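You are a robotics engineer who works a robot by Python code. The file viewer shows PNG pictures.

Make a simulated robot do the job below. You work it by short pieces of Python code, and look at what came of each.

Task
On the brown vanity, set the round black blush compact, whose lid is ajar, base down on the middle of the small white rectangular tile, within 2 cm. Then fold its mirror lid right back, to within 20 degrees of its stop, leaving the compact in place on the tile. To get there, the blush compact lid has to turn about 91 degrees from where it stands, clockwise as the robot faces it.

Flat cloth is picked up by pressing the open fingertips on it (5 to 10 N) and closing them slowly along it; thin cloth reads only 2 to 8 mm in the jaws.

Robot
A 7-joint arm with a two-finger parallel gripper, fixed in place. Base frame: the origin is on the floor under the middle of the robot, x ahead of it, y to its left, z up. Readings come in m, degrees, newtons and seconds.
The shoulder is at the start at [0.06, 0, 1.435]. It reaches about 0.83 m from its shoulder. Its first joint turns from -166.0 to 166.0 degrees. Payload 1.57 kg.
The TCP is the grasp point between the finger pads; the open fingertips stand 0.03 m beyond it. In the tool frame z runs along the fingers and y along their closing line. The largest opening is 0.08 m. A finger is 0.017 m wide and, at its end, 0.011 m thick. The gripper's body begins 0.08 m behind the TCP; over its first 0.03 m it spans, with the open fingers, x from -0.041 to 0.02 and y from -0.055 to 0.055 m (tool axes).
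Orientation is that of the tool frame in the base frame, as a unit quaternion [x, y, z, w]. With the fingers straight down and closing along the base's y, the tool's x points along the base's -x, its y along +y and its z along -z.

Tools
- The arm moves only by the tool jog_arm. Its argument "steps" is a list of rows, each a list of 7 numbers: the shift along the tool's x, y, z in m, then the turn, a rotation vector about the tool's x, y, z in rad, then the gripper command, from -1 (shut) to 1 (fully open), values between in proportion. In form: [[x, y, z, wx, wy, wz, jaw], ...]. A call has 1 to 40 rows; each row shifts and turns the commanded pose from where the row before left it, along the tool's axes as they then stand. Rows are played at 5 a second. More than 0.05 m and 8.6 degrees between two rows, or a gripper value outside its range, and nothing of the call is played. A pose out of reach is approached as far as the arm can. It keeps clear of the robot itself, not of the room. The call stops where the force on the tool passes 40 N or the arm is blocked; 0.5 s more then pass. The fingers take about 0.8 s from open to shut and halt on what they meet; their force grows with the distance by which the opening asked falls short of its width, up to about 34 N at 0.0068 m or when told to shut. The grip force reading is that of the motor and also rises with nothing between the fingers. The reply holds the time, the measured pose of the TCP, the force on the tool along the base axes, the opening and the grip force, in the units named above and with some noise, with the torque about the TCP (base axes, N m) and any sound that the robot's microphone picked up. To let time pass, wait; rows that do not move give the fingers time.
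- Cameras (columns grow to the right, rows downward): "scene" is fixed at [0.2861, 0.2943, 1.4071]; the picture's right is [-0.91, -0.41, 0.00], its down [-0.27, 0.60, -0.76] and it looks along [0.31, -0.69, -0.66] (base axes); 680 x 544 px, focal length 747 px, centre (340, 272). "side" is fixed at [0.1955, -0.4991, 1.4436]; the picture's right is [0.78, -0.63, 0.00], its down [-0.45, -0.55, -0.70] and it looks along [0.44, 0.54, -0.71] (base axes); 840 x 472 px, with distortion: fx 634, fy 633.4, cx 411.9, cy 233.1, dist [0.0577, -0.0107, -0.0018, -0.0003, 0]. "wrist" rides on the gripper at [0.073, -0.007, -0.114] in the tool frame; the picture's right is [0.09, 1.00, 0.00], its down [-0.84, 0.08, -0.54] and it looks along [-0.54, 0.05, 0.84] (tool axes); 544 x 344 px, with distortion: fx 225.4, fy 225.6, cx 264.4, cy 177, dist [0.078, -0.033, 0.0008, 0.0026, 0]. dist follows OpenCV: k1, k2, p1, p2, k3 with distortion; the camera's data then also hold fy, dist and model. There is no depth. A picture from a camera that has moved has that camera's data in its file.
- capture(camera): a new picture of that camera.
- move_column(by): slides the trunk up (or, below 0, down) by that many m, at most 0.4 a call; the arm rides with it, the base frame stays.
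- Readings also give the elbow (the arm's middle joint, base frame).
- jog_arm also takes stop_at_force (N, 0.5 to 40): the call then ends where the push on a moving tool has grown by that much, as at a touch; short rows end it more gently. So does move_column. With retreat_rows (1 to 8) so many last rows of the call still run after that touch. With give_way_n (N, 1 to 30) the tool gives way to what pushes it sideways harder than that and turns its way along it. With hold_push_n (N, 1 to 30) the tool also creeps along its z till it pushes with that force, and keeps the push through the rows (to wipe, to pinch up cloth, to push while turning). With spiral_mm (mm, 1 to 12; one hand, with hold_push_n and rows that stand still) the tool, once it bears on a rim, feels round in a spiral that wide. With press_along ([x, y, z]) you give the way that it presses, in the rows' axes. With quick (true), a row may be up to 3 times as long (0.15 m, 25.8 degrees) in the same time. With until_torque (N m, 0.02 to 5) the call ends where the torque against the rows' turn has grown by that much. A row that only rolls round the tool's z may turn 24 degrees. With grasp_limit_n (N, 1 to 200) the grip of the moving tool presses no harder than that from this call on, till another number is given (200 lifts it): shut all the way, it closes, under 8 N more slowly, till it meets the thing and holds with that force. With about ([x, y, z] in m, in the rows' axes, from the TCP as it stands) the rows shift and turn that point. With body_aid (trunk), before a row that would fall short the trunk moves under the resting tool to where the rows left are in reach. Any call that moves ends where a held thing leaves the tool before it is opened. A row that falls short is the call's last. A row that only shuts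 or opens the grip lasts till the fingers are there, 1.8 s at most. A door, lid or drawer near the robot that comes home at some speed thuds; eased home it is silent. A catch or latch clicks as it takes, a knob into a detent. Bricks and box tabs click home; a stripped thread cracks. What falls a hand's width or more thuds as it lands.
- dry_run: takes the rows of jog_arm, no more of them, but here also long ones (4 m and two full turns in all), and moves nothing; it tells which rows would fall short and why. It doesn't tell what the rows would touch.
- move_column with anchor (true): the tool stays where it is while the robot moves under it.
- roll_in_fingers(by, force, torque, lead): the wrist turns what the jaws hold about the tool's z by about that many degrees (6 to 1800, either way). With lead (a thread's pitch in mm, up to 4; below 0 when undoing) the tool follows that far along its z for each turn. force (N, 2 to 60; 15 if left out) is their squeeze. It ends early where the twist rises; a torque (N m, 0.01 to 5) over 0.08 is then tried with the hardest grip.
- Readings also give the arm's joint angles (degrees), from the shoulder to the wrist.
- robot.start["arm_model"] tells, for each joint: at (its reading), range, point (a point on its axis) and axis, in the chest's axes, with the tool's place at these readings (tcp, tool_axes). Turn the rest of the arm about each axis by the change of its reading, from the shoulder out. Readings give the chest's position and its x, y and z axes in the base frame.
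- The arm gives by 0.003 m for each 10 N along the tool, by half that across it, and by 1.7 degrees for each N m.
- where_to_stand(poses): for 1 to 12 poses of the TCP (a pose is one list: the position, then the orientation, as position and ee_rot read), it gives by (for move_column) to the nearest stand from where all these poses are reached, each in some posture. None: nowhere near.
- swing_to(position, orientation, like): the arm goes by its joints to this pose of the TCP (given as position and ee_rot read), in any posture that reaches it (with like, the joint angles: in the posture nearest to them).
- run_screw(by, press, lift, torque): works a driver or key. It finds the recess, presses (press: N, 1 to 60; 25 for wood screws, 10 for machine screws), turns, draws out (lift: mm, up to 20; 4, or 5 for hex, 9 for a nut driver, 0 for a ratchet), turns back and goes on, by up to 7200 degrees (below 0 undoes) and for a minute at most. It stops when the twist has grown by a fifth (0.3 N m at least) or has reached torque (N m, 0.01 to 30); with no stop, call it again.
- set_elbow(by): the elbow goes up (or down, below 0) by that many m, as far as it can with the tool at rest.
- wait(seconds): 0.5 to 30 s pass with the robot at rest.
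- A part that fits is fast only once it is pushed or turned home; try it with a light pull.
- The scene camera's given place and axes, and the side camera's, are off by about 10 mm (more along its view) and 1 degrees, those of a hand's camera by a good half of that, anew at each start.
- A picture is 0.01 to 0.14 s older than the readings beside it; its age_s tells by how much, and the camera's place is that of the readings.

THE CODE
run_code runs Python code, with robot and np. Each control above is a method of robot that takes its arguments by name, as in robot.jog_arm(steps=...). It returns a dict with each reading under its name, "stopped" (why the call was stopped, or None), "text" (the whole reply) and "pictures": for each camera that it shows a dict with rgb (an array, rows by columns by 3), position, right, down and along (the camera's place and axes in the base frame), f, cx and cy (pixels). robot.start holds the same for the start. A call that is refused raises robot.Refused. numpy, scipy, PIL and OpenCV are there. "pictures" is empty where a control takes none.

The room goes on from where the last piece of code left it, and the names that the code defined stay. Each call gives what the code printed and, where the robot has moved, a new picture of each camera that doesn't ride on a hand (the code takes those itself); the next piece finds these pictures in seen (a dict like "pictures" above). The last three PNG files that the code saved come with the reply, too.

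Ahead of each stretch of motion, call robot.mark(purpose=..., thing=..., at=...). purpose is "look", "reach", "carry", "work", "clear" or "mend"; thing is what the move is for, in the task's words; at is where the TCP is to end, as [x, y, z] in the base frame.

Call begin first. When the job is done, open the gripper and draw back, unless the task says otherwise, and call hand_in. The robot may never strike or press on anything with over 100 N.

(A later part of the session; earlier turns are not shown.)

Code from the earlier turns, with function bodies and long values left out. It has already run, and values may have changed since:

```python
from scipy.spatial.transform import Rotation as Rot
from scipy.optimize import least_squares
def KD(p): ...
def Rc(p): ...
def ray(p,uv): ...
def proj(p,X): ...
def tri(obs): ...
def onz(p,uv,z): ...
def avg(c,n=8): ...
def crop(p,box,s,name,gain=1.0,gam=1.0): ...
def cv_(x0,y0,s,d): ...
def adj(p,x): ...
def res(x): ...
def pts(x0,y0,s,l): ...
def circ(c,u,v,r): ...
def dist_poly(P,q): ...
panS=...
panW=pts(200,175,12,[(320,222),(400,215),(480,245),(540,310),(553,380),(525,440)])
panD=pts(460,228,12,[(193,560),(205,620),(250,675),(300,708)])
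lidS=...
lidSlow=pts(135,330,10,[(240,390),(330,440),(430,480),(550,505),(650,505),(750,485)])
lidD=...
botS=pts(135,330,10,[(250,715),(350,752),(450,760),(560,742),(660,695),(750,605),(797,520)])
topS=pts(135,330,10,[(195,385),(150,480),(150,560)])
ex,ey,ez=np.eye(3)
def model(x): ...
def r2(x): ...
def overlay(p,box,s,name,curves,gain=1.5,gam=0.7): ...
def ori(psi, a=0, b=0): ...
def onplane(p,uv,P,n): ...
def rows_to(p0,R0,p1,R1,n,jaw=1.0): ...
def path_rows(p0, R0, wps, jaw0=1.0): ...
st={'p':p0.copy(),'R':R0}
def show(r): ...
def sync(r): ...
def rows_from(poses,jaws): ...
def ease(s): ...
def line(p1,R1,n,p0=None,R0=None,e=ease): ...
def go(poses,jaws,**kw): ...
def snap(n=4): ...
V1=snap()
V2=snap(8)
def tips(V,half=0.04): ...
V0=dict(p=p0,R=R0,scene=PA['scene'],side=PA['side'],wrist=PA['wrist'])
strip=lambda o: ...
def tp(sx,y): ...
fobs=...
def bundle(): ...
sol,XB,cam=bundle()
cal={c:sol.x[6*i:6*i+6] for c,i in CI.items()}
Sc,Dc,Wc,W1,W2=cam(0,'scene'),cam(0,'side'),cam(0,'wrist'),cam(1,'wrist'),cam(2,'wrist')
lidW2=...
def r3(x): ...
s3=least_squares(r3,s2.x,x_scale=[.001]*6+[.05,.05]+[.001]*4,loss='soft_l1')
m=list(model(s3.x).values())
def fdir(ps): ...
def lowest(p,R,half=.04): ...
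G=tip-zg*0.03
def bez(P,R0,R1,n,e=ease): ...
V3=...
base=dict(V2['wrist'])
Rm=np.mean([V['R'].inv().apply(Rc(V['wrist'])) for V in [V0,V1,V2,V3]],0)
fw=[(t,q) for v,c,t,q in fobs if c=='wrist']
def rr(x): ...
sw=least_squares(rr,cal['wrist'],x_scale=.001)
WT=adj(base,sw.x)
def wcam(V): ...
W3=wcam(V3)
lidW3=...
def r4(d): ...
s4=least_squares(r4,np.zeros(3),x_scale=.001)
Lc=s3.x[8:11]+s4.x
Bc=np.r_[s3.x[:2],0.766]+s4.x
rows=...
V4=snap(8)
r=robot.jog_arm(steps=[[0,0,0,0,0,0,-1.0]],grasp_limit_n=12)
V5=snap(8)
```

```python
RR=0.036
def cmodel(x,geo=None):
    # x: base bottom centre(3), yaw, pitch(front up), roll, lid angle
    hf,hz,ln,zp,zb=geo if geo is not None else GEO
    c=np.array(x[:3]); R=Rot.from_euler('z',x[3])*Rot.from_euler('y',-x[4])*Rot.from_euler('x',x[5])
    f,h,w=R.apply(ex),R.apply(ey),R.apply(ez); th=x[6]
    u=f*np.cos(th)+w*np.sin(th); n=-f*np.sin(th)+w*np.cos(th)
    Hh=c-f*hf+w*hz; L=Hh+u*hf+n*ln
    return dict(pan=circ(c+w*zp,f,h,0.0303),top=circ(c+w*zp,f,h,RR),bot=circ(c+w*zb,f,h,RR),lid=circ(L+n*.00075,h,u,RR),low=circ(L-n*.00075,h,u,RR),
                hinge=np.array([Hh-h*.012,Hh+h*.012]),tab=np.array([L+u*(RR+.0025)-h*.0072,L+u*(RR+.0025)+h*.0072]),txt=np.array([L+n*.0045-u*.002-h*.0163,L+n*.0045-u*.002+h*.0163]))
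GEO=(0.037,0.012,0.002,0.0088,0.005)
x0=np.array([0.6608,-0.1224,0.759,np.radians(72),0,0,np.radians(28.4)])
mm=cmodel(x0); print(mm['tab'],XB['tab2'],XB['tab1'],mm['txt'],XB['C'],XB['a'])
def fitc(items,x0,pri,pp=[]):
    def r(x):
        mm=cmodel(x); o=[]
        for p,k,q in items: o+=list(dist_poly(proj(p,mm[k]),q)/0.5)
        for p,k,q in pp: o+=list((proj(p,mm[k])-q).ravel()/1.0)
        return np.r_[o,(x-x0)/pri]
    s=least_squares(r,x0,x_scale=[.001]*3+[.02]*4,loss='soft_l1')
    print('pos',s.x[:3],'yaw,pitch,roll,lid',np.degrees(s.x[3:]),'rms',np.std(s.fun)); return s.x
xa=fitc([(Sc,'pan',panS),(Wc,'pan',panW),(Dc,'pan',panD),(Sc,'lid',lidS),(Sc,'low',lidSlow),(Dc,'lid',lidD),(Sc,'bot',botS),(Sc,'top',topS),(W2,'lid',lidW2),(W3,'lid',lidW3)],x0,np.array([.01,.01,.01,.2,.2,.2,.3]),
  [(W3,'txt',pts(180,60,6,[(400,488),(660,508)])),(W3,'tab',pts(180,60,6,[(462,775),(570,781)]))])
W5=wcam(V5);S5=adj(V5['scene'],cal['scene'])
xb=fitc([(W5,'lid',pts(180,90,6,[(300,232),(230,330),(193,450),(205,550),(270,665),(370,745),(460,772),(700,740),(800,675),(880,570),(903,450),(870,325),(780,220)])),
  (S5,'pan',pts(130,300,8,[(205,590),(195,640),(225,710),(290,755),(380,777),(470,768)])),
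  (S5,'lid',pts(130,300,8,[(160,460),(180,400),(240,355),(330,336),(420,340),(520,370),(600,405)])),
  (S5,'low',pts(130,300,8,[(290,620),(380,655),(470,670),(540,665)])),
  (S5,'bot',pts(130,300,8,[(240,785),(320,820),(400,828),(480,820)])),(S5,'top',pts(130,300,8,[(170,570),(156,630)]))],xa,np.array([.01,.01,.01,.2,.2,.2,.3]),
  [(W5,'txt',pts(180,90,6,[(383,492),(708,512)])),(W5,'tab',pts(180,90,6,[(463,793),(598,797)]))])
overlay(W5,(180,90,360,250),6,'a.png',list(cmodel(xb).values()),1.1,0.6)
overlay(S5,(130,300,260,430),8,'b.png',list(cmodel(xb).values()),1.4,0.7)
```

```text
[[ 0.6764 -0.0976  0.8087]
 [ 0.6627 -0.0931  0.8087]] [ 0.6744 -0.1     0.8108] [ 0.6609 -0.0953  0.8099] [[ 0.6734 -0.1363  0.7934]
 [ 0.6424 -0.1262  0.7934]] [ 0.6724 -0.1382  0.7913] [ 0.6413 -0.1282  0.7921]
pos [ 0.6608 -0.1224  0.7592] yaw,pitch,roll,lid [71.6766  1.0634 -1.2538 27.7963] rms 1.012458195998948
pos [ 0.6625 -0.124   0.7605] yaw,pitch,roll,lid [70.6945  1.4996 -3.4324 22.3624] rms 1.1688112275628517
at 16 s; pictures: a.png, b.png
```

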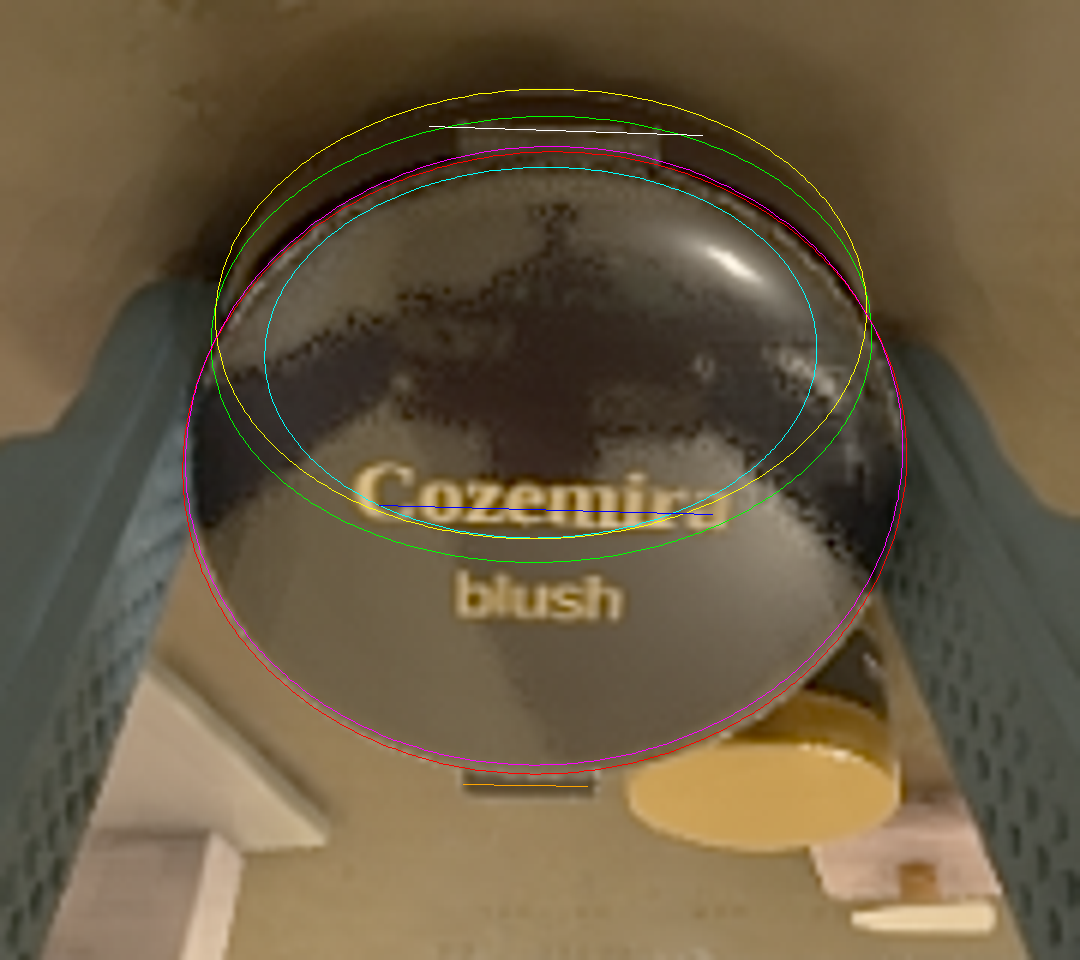

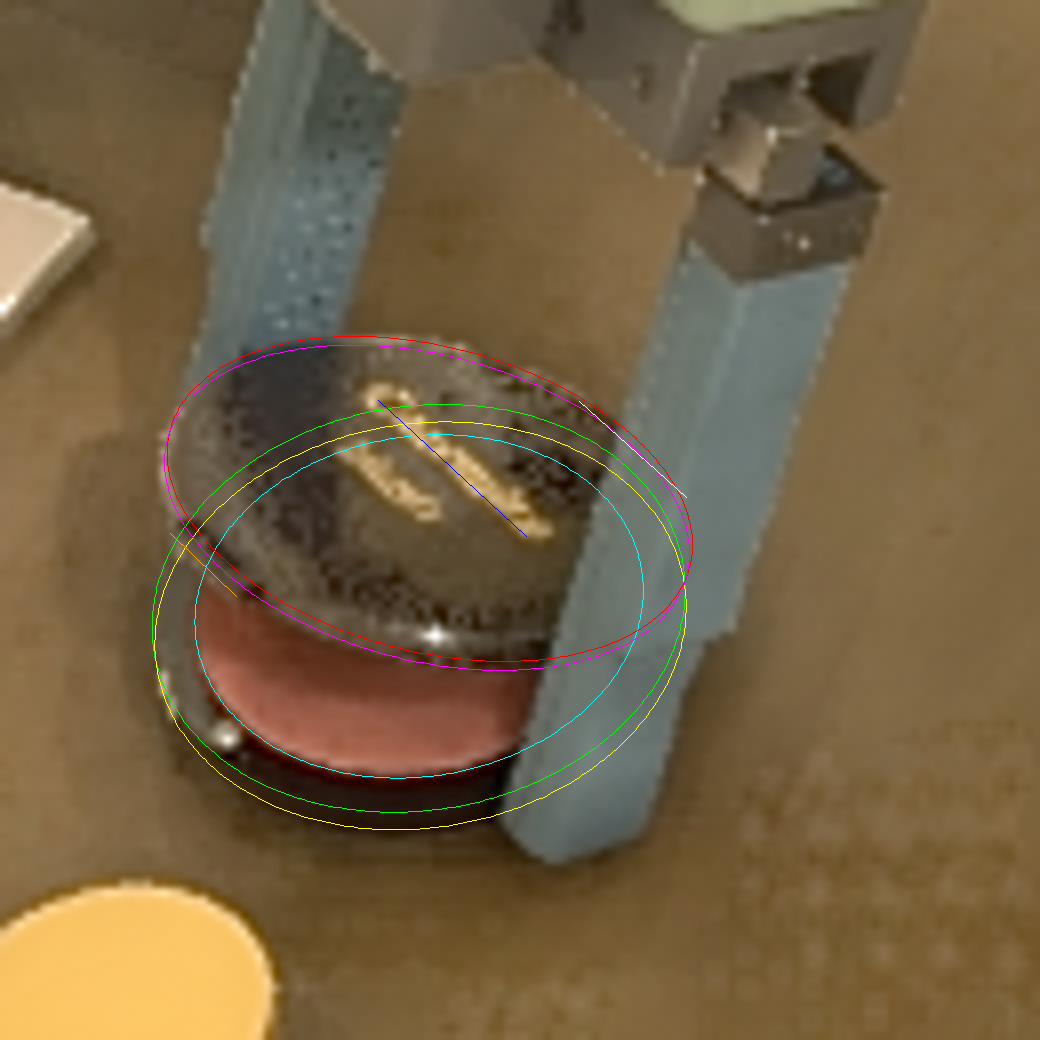

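```python
TC=np.mean([XB[k] for k in ['ta','tb','tc','td']],0); print(TC)
off=st['R'].inv().apply(xb[:3]-st['p']); print(off)
Rp=ori(68,23.3,0)
Pp=TC-Rp.apply(off)
Ph=Pp+[0,0,0.012]
poses=bez([st['p'],st['p']+[-0.004,-0.004,0.05],Ph+[0.003,0.003,0.035],Ph],st['R'],Rp,14)
d=robot.dry_run(steps=rows_from(poses+[(Pp-[0,0,.004],Rp)],-1.0));print(d['text'])
if 'every row' in d['text']:
    robot.mark(purpose='carry',thing='blush compact',at=[float(v) for v in Pp])
    go(poses,-1.0)
    V6=snap(8)
    tile=np.array([XB[k] for k in ['ta','tb','td','tc','ta']])
    overlay(wcam(V6),(160,70,380,250),5,'a.png',[tile],1.0,0.7)
    overlay(adj(V6['scene'],cal['scene']),(255,280,385,410),8,'b.png',[tile],1.2,0.7)
```

```text
[ 0.5442 -0.2209  0.7653]
[ 0.006  -0.001   0.0317]
every row is in reach
{'stopped': None, 'time_s': 19.2, 'position': [0.5415, -0.2282, 0.8094], 'ee_rot': [-0.548, 0.812, 0.11, 0.168], 'wrist_force': [0.5, -0.1, -0.3], 'wrist_torque': [-0.02, 0.01, 0.0], 'opening': 0.0711, 'grip_force': 10.0, 'joint angles': [48.4, 59.4, -27.0, 62.5, 51.4, -113.9, -78.8], 'elbow': [0.2505, -0.1923, 0.906], 'chest position': [-0.0011, 0.0006, 1.0365]}
err [ 0.0008 -0.0012  0.0006] [ 0.3029  0.1333 -0.0915]
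at 19 s; pictures: scene, side, a.png, b.png
```

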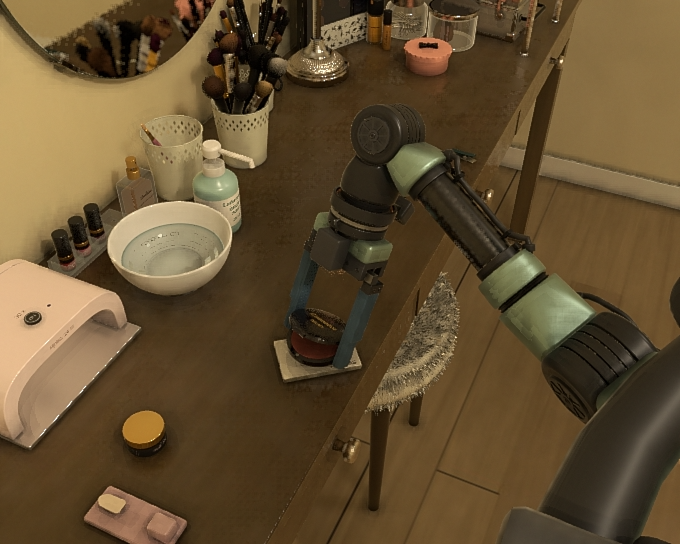

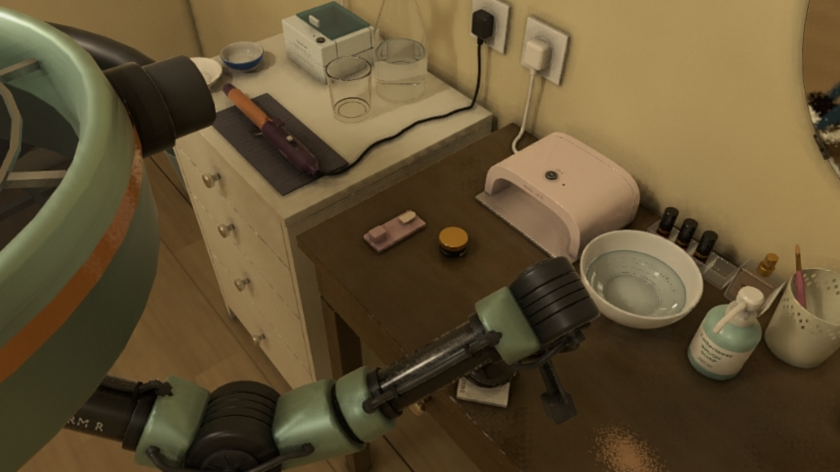

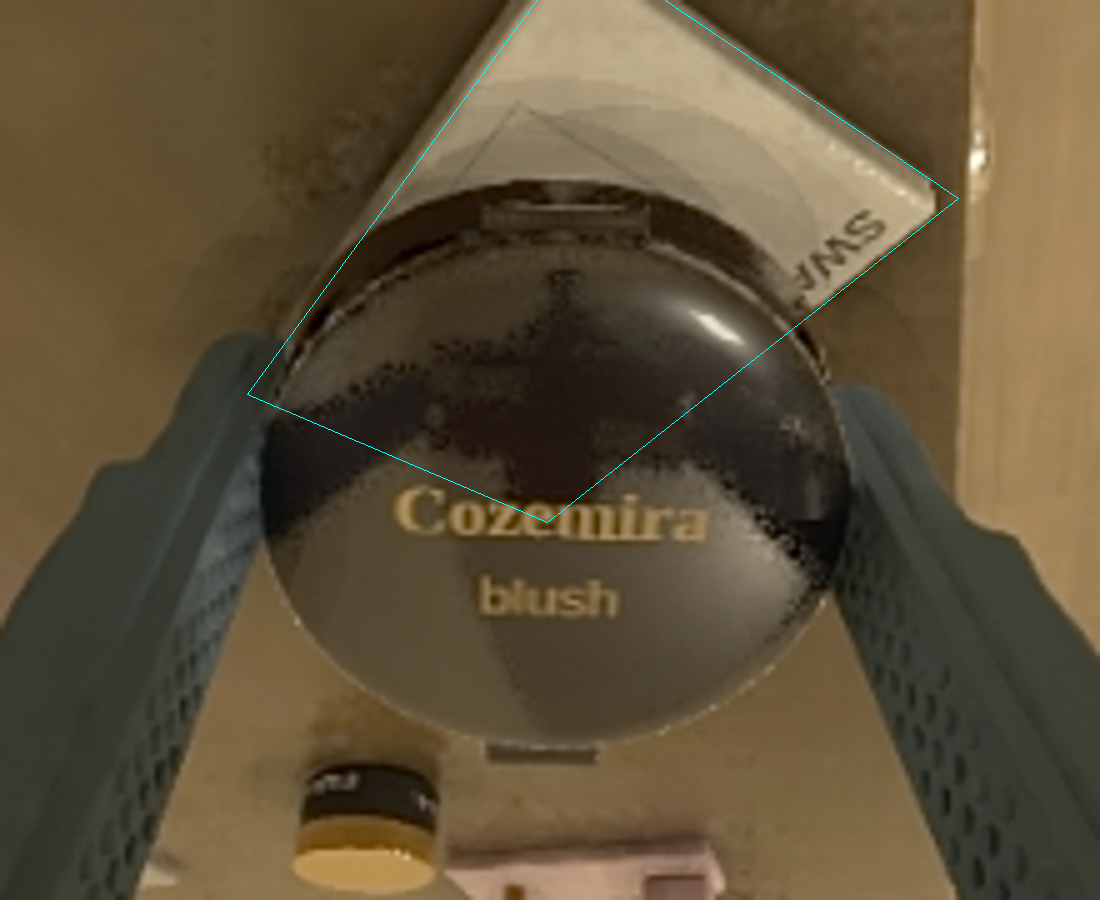

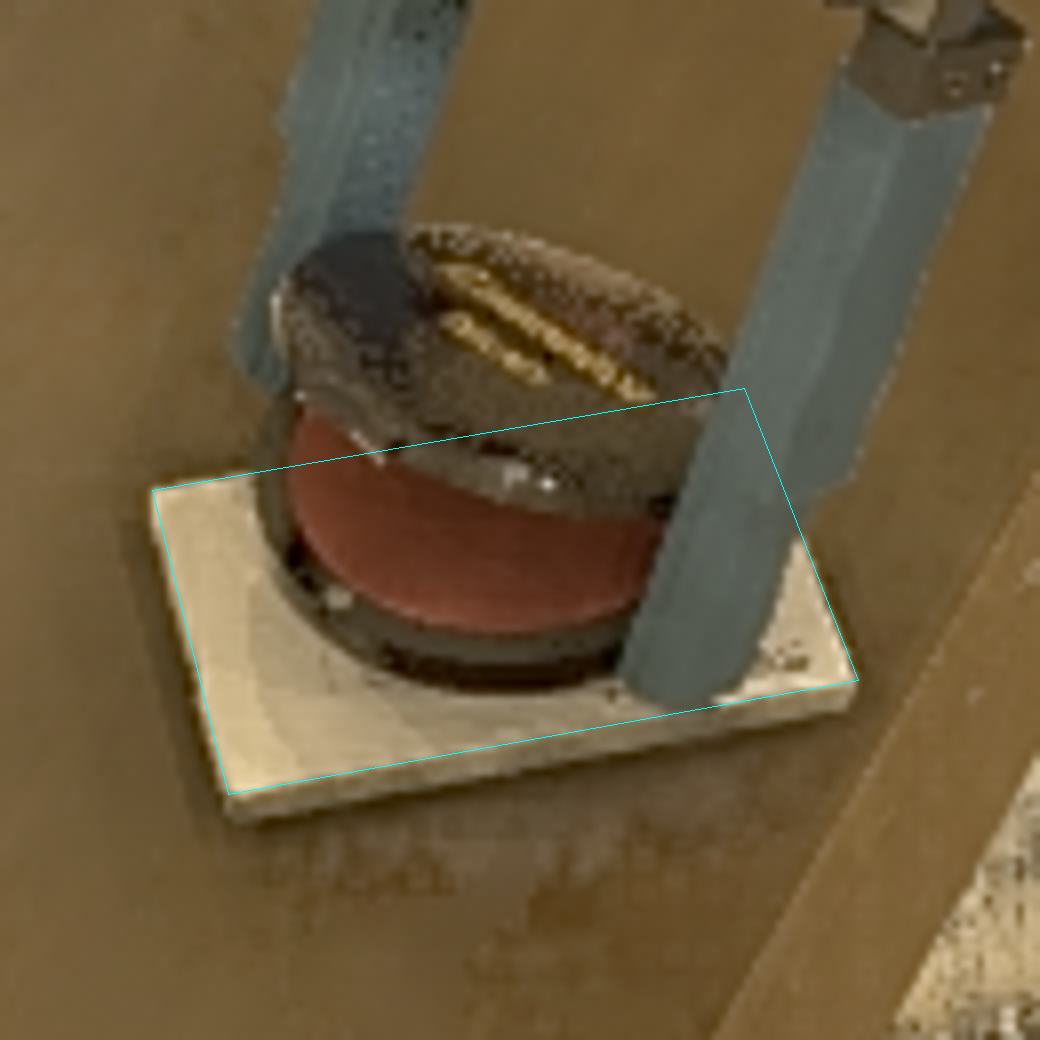

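```python
Ri=st['R'].inv()
lat=np.array([0.0,0.0005,0])
rows=[list(Ri.apply(np.array([0,0,-d])+lat/3*(i<3)))+[0,0,0,-1.0] for i,d in enumerate([0.004,0.004,0.003,0.002,0.001,0.001,0.001,0.001])]+[list(Ri.apply([0,0,0.0006]))+[0,0,0,-1.0]]
r=robot.jog_arm(steps=rows,stop_at_force=2.5,retreat_rows=1); sync(r); show(r)
print('base bottom',st['p']+st['R'].apply(off),'lowest',lowest(st['p'],st['R'],.0355))
V7=snap(8)
overlay(wcam(V7),(160,70,380,250),5,'a.png',[tile],1.0,0.7)
overlay(adj(V7['scene'],cal['scene']),(255,280,385,410),8,'b.png',[tile],1.2,0.7)
```

```text
{'stopped': None, 'time_s': 21.3, 'position': [0.5411, -0.2276, 0.7999], 'ee_rot': [-0.548, 0.812, 0.111, 0.167], 'wrist_force': [0.1, 1.0, -1.1], 'wrist_torque': [-0.01, -0.03, 0.02], 'opening': 0.0711, 'grip_force': 9.8, 'joint angles': [52.1, 60.6, -35.6, 62.0, 58.2, -109.8, -77.0], 'elbow': [0.2432, -0.2035, 0.9111], 'chest position': [0.0008, -0.0, 1.0355]}
base bottom [ 0.5447 -0.2216  0.7684] lowest 0.7688443941039628
at 21 s; pictures: scene, side, a.png, b.png
```

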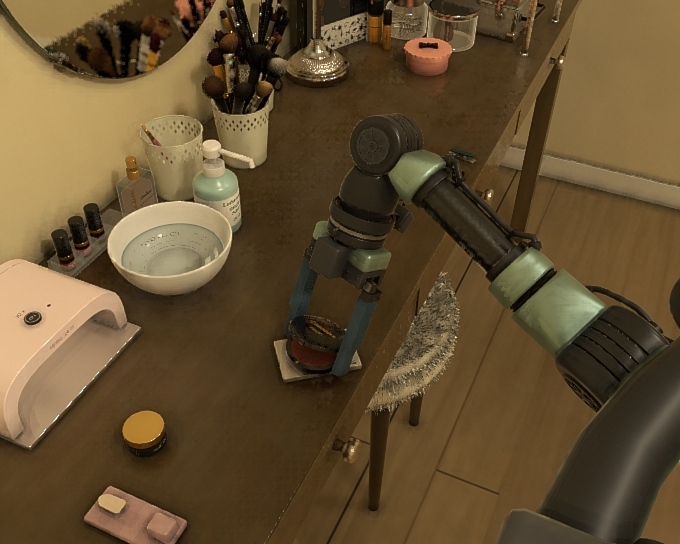

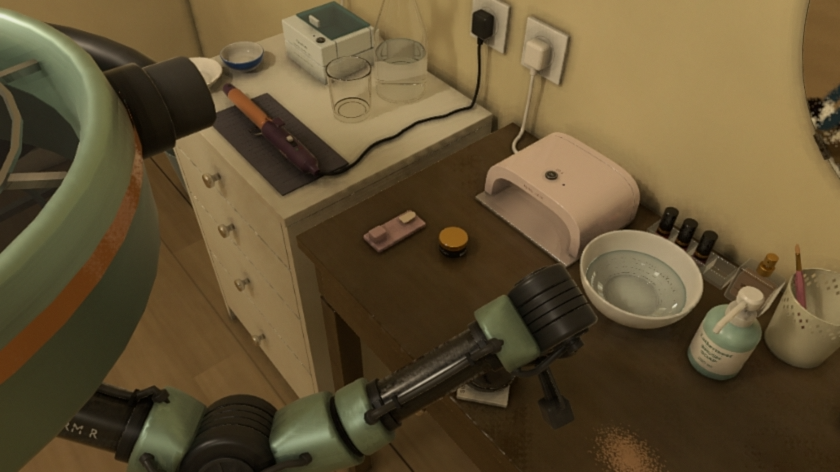

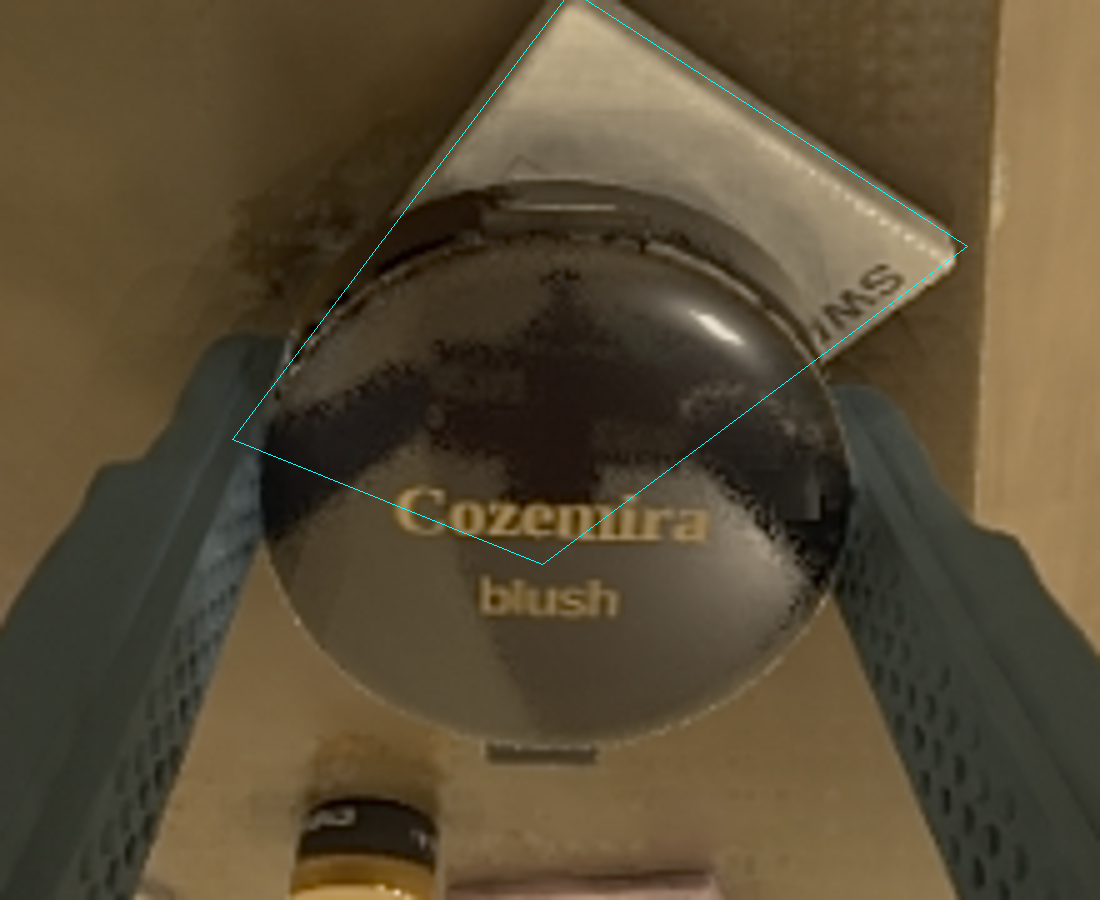

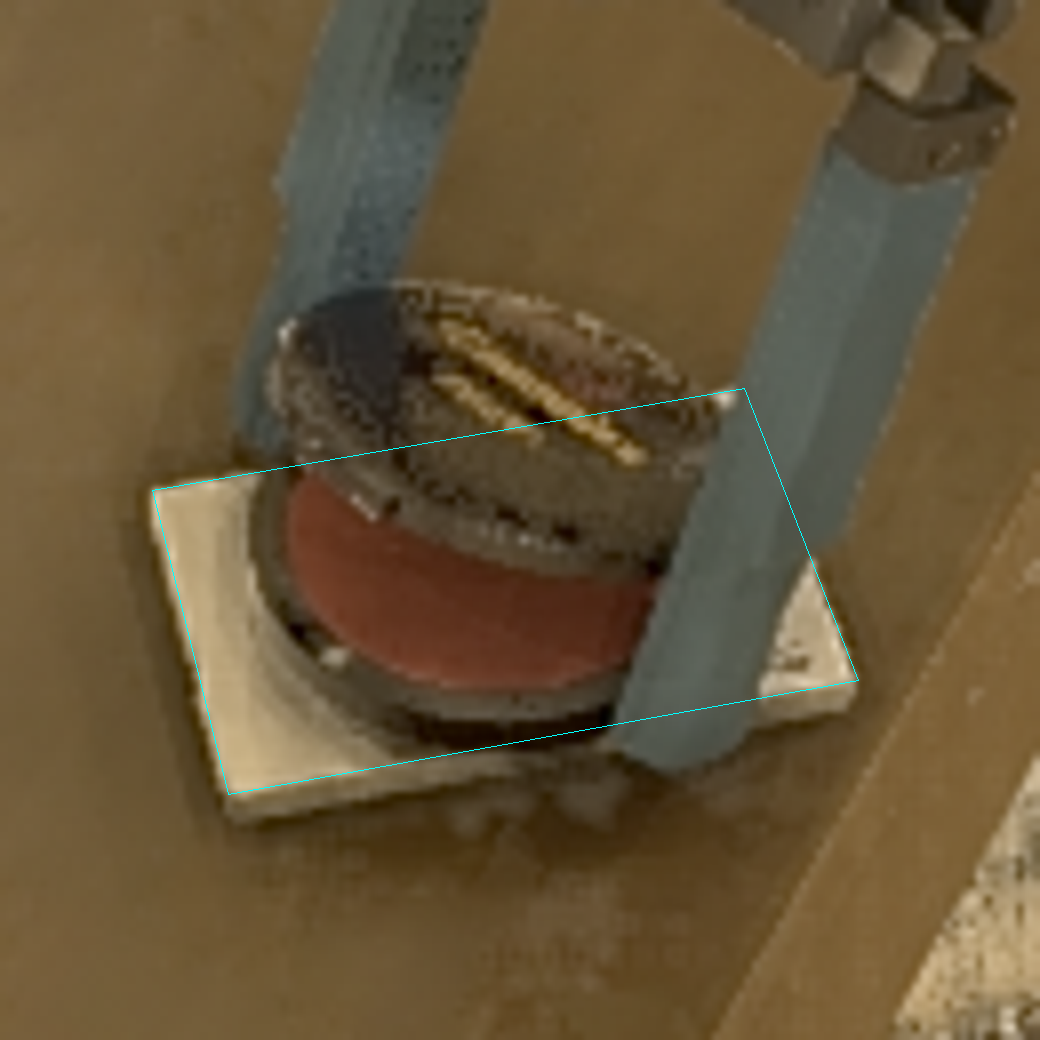

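```python
print(r['text']); print(r.keys())
W7=wcam(V7);S7=adj(V7['scene'],cal['scene'])
xg=xb.copy(); xg[:3]=st['p']+st['R'].apply(off); xg[5]=0
xc=fitc([(W7,'lid',pts(180,90,6,[(300,232),(230,330),(193,450),(205,550),(270,665),(370,745),(460,772),(700,740),(800,675),(880,570),(903,450),(870,325),(780,220)])),
  (S7,'pan',pts(255,280,8,[(300,480),(286,525),(305,595),(370,655),(450,685),(520,690),(590,675)])),
  (S7,'lid',pts(255,280,8,[(268,380),(290,325),(350,290),(430,280),(530,295),(620,335),(690,385)])),
  (S7,'low',pts(255,280,8,[(420,535),(490,560),(570,577),(650,578)])),
  (S7,'bot',pts(255,280,8,[(410,735),(480,750),(560,748)])),(S7,'top',pts(255,280,8,[(255,480),(248,540)]))],xg,np.array([.01,.01,.01,.2,.2,.2,.3]),
  [(W7,'txt',pts(180,90,6,[(383,492),(708,512)])),(W7,'tab',pts(180,90,6,[(463,793),(598,797)]))])
```

```text
time_s: 21.3
position: [0.5411, -0.2276, 0.7999]
ee_rot: [-0.548, 0.812, 0.111, 0.167]
wrist_force: [0.1, 1.0, -1.1]
wrist_torque: [-0.01, -0.03, 0.02]
opening: 0.0711
grip_force: 9.8
joint angles: [52.1, 60.6, -35.6, 62.0, 58.2, -109.8, -77.0]
elbow: [0.2432, -0.2035, 0.9111]
joints allow a turn about the tool's z of: [250.0, -100.0]
a touch in row 5; it went on from row 9
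trunk travel left (down, up): [-0.411, 0.579]
chest position: [0.0008, -0.0, 1.0355]
chest axes: [[1.0, 0.0, -0.0001], [0.0, 1.0, 0.0001], [0.0001, -0.0001, 1.0]]
dict_keys(['stopped', 'text', 'time_s', 'position', 'ee_rot', 'wrist_force', 'wrist_torque', 'opening', 'grip_force', 'joint angles', 'elbow', "joints allow a turn about the tool's z of", 'a touch in row 5; it went on from row 9', 'trunk travel left (down, up)', 'chest position', 'chest axes', 'pictures'])
pos [ 0.5446 -0.2206  0.7676] yaw,pitch,roll,lid [70.4689  1.4807 -1.7571 22.4353] rms 1.2393947997593164
at 21 s; pictures: none, as the robot has not moved
```

```python
Ri=st['R'].inv()
rows=[list(Ri.apply([0,0,-d]))+[0,0,0,-1.0] for d in [0.001,0.001,0.0008,0.0006]]+[[0,0,0,0,0,0,-1.0]]*2
r=robot.jog_arm(steps=rows,stop_at_force=3.0); sync(r); print(r['text'])
print('base bottom',st['p']+st['R'].apply(off),'lowest',lowest(st['p'],st['R'],.0355))
V7=snap(8)
overlay(wcam(V7),(160,70,380,250),5,'a.png',[tile],1.0,0.7)
overlay(adj(V7['scene'],cal['scene']),(255,280,385,410),8,'b.png',[tile],1.2,0.7)
```

```text
time_s: 22.6
position: [0.5403, -0.2278, 0.7983]
ee_rot: [-0.548, 0.812, 0.111, 0.167]
wrist_force: [-0.3, 0.7, 1.1]
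wrist_torque: [0.01, 0.01, 0.0]
opening: 0.0711
grip_force: 9.4
joint angles: [52.3, 60.3, -35.5, 62.5, 58.1, -109.9, -76.9]
elbow: [0.2431, -0.2052, 0.9092]
joints allow a turn about the tool's z of: [250.0, -100.0]
trunk travel left (down, up): [-0.411, 0.579]
chest position: [0.0007, -0.0, 1.0355]
chest axes: [[1.0, 0.0, 0.0001], [0.0, 1.0, 0.0], [-0.0001, 0.0, 1.0]]
stopped in row 4: the force on the tool changed by as much as was asked; the commanded pose now lies on the row's line, as far along as the tool got
base bottom [ 0.5439 -0.2218  0.7668] lowest 0.7672443941039627
at 23 s; pictures: scene, side, a.png, b.png
```

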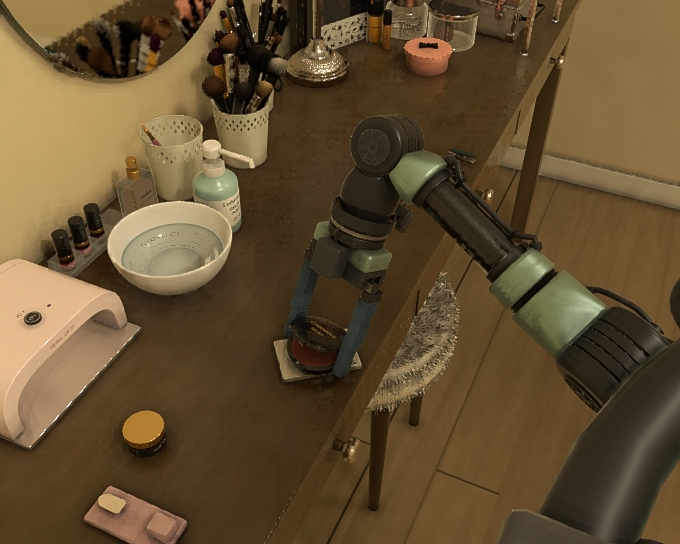

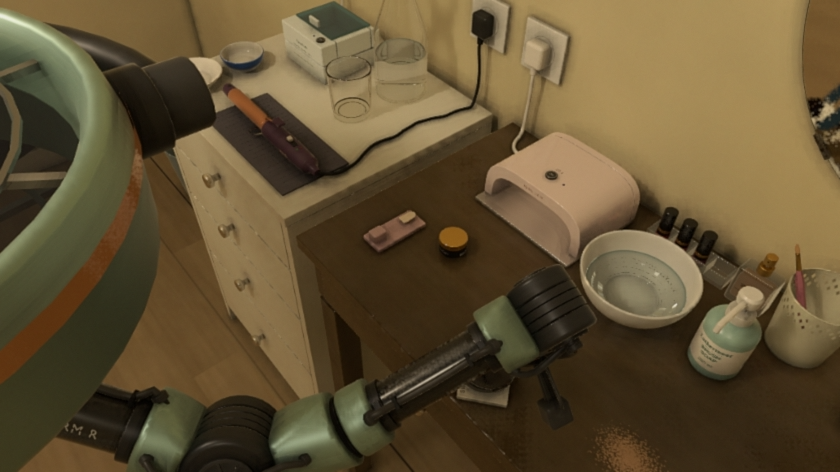

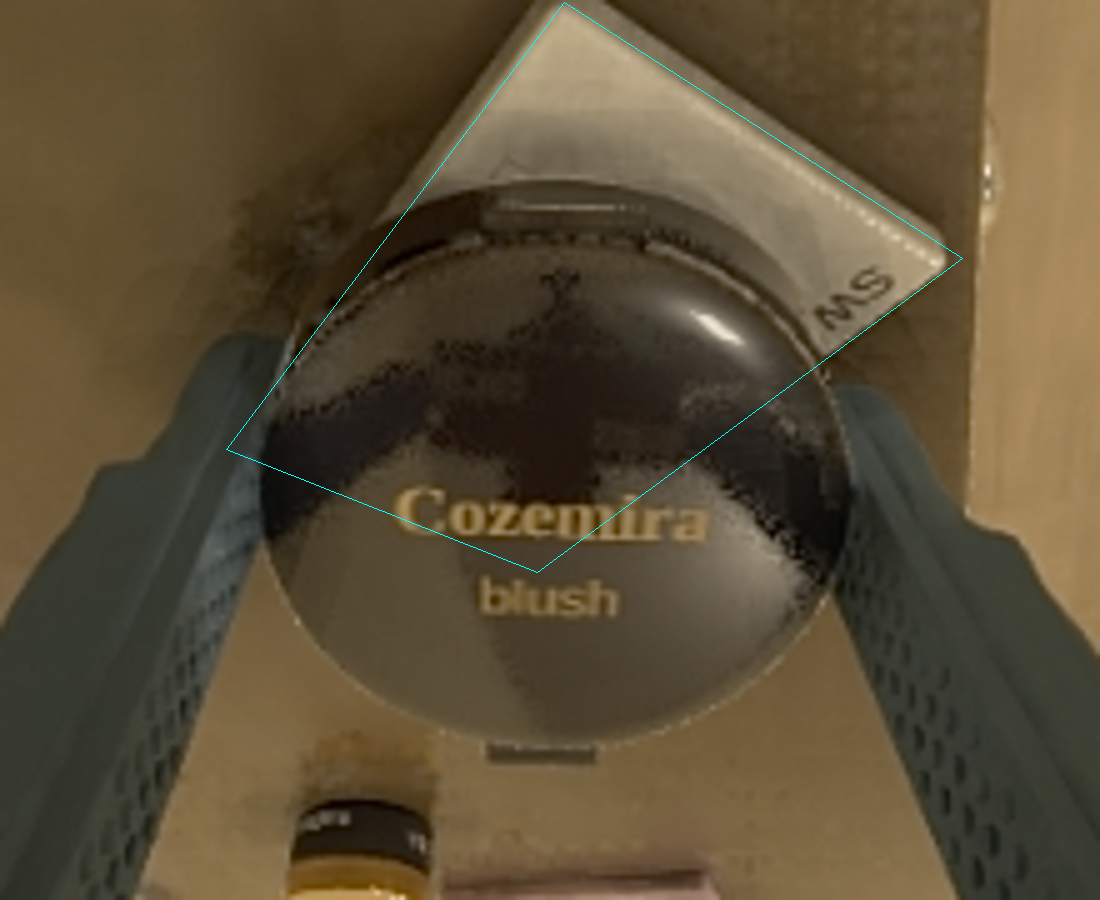

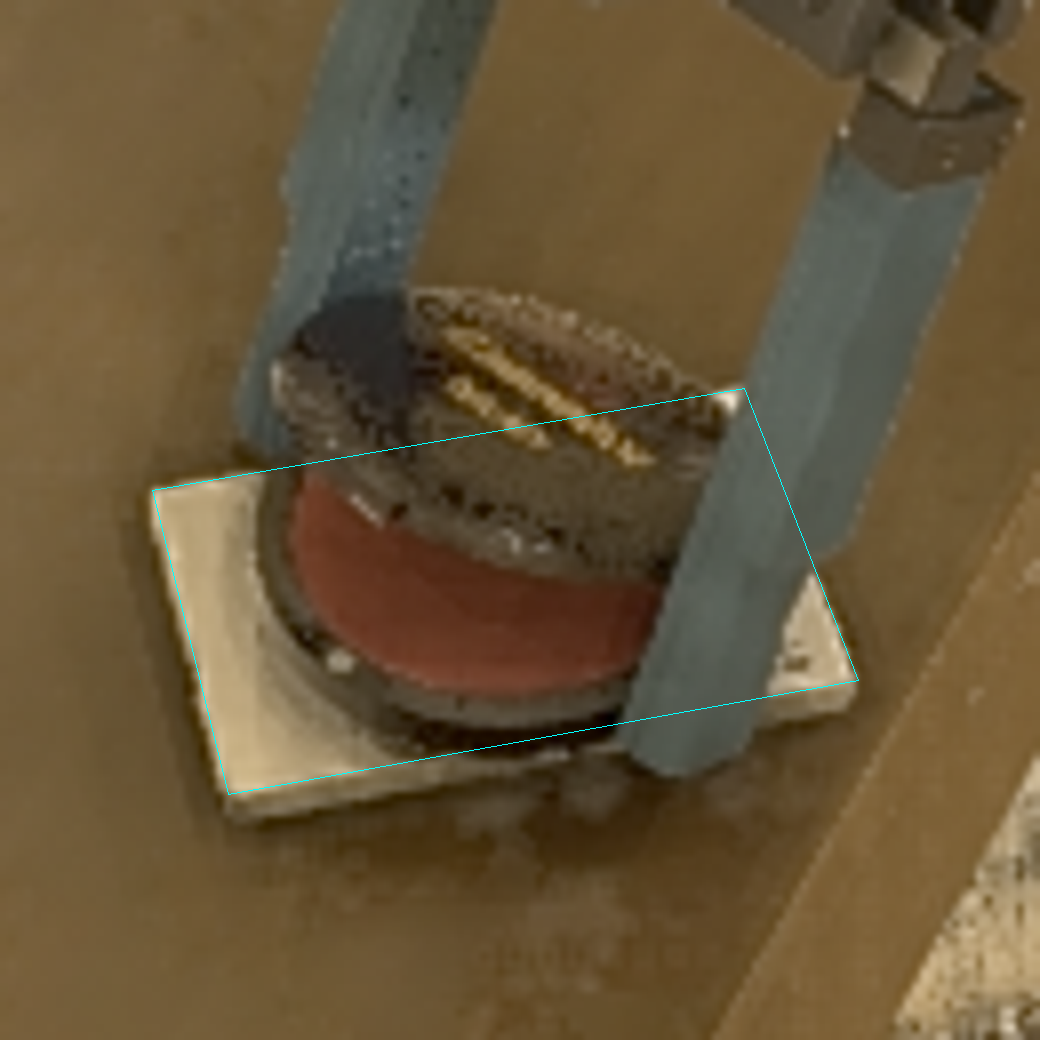

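```python
B=np.array([0.544,-0.2215,0.766]); PS=70.5; F=fdir(PS); Hh=B-F*0.037+ez*0.012
def tip_pose(f,z,al,ps=PS,B=B):
    R=ori(ps,-al,0); t=B+fdir(ps)*f; t=np.array([t[0],t[1],z]); return (t-R.apply(ez)*0.03,R)
def corner_pose(th,r,al,gap=0.0,H=None,ps=None):
    H=Hh if H is None else H; ps=PS if ps is None else ps; F=fdir(ps)
    t=np.radians(th); u=F*np.cos(t)+ez*np.sin(t); n=-F*np.sin(t)+ez*np.cos(t)
    R=ori(ps,-al,0); return (H+u*r-n*gap-R.apply([0.0085,0,0.03]),R)
t0=st['p']+st['R'].apply([0,0,.03]); print((t0-B)@F,t0[2])
keys=[(0.004,0.781,-23,68),(0.005,0.794,-21,68),(0.011,0.807,-16,68.3),(0.021,0.817,-10,68.6),(0.033,0.823,-3,69),(0.044,0.825,4,69.3),(0.053,0.824,11,69.6),(0.060,0.821,18,70),(0.064,0.817,25,70.3),(0.065,0.812,32,PS),(0.064,0.807,38,PS),(0.062,0.802,43,PS),(0.059,0.799,46.5,PS),(0.057,0.797,48,PS)]
path1=[tip_pose(*k) for k in keys]
path2=[corner_pose(22.5,0.067,48,0.008)]+[corner_pose(t,0.065,48) for t in range(30,120,10)]
print(robot.dry_run(steps=rows_from(path1+path2,1.0))['text'])
# wrist pitch as a function of the elbow's swivel
def j6_swivel(p,R,shz):
    sh=np.array([0.06,0,shz]); z=R.apply(ez); w=p-z*0.225; d=w-sh; D=np.linalg.norm(d); a=d/D
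    if D>0.603: return D,None
    dn=-ez+a*a[2]; dn/=np.linalg.norm(dn); lf=np.cross(a,dn)
    be=np.arccos(D/0.603)+np.radians(5.7); out=[]
    for s in np.radians([-90,-60,-45,-30,0,30,60,90]):
        e=dn*np.cos(s)+lf*np.sin(s); fa=a*np.cos(be)-e*np.sin(be); out.append(int(np.degrees(np.arccos(fa@z))))
    return round(D,3),out
print('now',j6_swivel(st['p'],st['R'],1.036))
for shz in [1.036,1.14]:
    for p,R in path1[::2]+path2[::2]: print(shz,p,j6_swivel(p,R,shz))
```

```text
0.004599325997246293 0.7707129426378546
every row is in reach
now (np.float64(0.544), [80, 95, 102, 109, 120, 122, 116, 103])
1.036 [ 0.5411 -0.2287  0.8086] (np.float64(0.545), [81, 96, 103, 110, 121, 123, 116, 103])
1.036 [ 0.545  -0.219   0.8358] (np.float64(0.539), [85, 101, 108, 115, 125, 125, 116, 101])
1.036 [ 0.5553 -0.1922  0.853 ] (np.float64(0.533), [92, 108, 115, 121, 128, 123, 111, 95])
1.036 [ 0.5645 -0.1665  0.8534] (np.float64(0.536), [100, 115, 121, 126, 127, 119, 104, 88])
1.036 [ 0.5698 -0.1493  0.8442] (np.float64(0.545), [108, 121, 125, 127, 124, 113, 98, 83])
1.036 [ 0.5715 -0.1438  0.8306] (np.float64(0.559), [114, 123, 126, 126, 120, 108, 94, 82])
1.036 [ 0.571  -0.1454  0.8197] (np.float64(0.569), [116, 124, 125, 124, 117, 106, 93, 82])
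1.036 [ 0.5627 -0.1688  0.81  ] (np.float64(0.564), [116, 123, 124, 123, 115, 103, 90, 79])
1.036 [ 0.5576 -0.1831  0.8335] (np.float64(0.556), [118, 126, 127, 125, 117, 104, 90, 78])
1.036 [ 0.5518 -0.1994  0.848 ] (np.float64(0.551), [119, 127, 128, 126, 117, 104, 89, 76])
1.036 [ 0.5448 -0.2194  0.8558] (np.float64(0.545), [119, 127, 128, 126, 117, 103, 87, 74])
1.036 [ 0.5372 -0.2406  0.8558] (np.float64(0.54), [118, 126, 127, 126, 116, 101, 85, 72])
1.14 [ 0.5411 -0.2287  0.8086] (np.float64(0.559), [73, 87, 93, 99, 108, 110, 105, 94])
1.14 [ 0.545  -0.219   0.8358] (np.float64(0.546), [76, 91, 98, 105, 113, 113, 105, 92])
1.14 [ 0.5553 -0.1922  0.853 ] (np.float64(0.535), [82, 98, 105, 111, 116, 112, 101, 86])
1.14 [ 0.5645 -0.1665  0.8534] (np.float64(0.539), [91, 105, 111, 114, 116, 108, 95, 79])
1.14 [ 0.5698 -0.1493  0.8442] (np.float64(0.553), [98, 110, 114, 115, 113, 103, 90, 75])
1.14 [ 0.5715 -0.1438  0.8306] (np.float64(0.573), [103, 111, 113, 113, 109, 99, 87, 76])
1.14 [ 0.571  -0.1454  0.8197] (np.float64(0.589), [104, 109, 110, 110, 105, 97, 88, 80])
1.14 [ 0.5627 -0.1688  0.81  ] (np.float64(0.587), [104, 109, 110, 109, 104, 95, 86, 77])
1.14 [ 0.5576 -0.1831  0.8335] (np.float64(0.576), [107, 113, 114, 113, 107, 97, 85, 75])
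1.14 [ 0.5518 -0.1994  0.848 ] (np.float64(0.567), [109, 115, 116, 115, 108, 97, 84, 73])
1.14 [ 0.5448 -0.2194  0.8558] (np.float64(0.56), [109, 116, 117, 116, 108, 96, 82, 70])
1.14 [ 0.5372 -0.2406  0.8558] (np.float64(0.556), [108, 116, 116, 115, 107, 94, 80, 68])
at 23 s; pictures: scene, side
```

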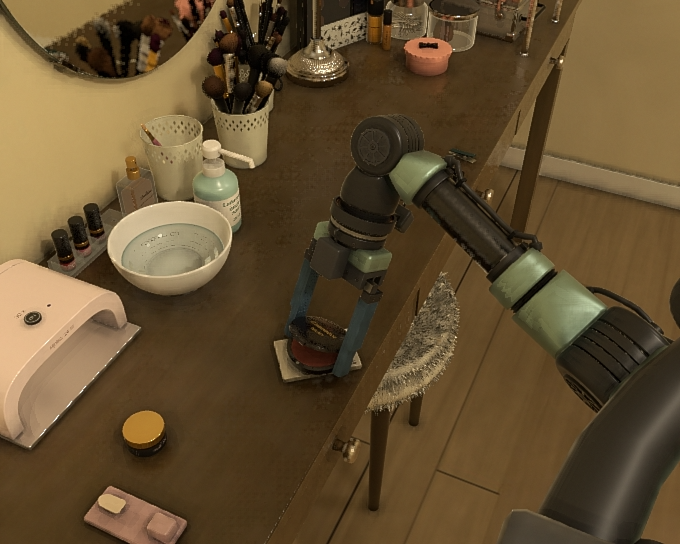

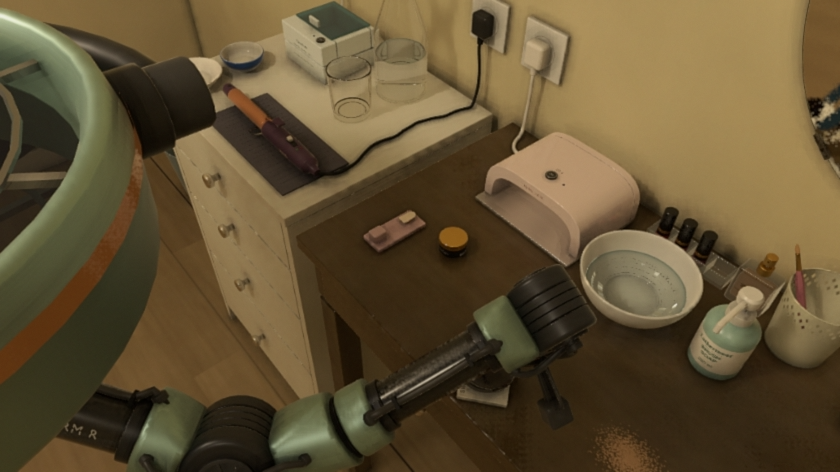

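```python
robot.mark(purpose='clear',thing='blush compact',at=[float(v) for v in path1[2][0]])
r=robot.jog_arm(steps=[[0,0,0,0,0,0,1.0]]); sync(r); print(r['text'])
if r['opening']>0.078:
    pre=[tip_pose(0.004,0.774,-23.2,68)]
    robot.mark(purpose='reach',thing='blush compact lid',at=[float(v) for v in path1[-1][0]])
    jaws=[1.0]*8+[0.7,0.3,-0.1,-0.5,-0.8,-0.95,-0.95]
    r=go(pre+path1,jaws); print(r['text'])
V8=snap(8)
xg=np.r_[B,np.radians(PS),0,0,np.radians(22.5)]
overlay(wcam(V8),(160,30,380,210),5,'a.png',list(cmodel(xg).values()),1.0,0.7)
overlay(adj(V8['scene'],cal['scene']),(255,280,385,410),8,'b.png',list(cmodel(xg).values()),1.2,0.7)
overlay(adj(V8['side'],cal['side']),(420,300,540,420),8,'c.png',list(cmodel(xg).values()),1.5,0.7)
```

```text
time_s: 23.2
position: [0.5405, -0.2274, 0.7986]
ee_rot: [-0.548, 0.812, 0.111, 0.167]
wrist_force: [0.2, -0.1, -0.5]
mean force: [-0.04, -0.05, 0.52]
wrist_torque: [0.01, -0.01, -0.01]
opening: 0.0802
grip_force: 0.1
joint angles: [52.2, 60.4, -35.5, 62.3, 58.1, -109.8, -77.0]
elbow: [0.2431, -0.2052, 0.9092]
joints allow a turn about the tool's z of: [250.0, -100.0]
trunk travel left (down, up): [-0.411, 0.579]
chest position: [0.0006, -0.0, 1.0355]
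chest axes: [[1.0, 0.0, 0.0001], [0.0, 1.0, 0.0], [-0.0001, 0.0, 1.0]]
{'stopped': None, 'time_s': 27.0, 'position': [0.5707, -0.1463, 0.8168], 'ee_rot': [-0.529, 0.745, -0.234, -0.333], 'wrist_force': [-0.1, -0.6, 0.0], 'wrist_torque': [0.04, -0.01, 0.02], 'opening': 0.0471, 'grip_force': 0.1, 'joint angles': [22.3, 84.4, -101.5, 47.3, 59.0, -111.6, -48.7], 'elbow': [0.345, -0.0858, 1.0295], 'chest position': [-0.0001, 0.0007, 1.0649]}
err [ 0.0002  0.0005 -0.0003] [-0.02    0.0193 -0.2635]
time_s: 27.0
position: [0.5707, -0.1463, 0.8168]
ee_rot: [-0.529, 0.745, -0.234, -0.333]
wrist_force: [-0.1, -0.6, 0.0]
wrist_torque: [0.04, -0.01, 0.02]
opening: 0.0471
grip_force: 0.1
joint angles: [22.3, 84.4, -101.5, 47.3, 59.0, -111.6, -48.7]
elbow: [0.345, -0.0858, 1.0295]
joints allow a turn about the tool's z of: [220.0, -120.0]
trunk travel left (down, up): [-0.411, 0.579]
chest position: [-0.0001, 0.0007, 1.0649]
chest axes: [[1.0, 0.0, 0.0001], [0.0, 1.0, 0.0], [-0.0001, 0.0, 1.0]]
at 30 s; pictures: scene, side, a.png, b.png, c.png
```

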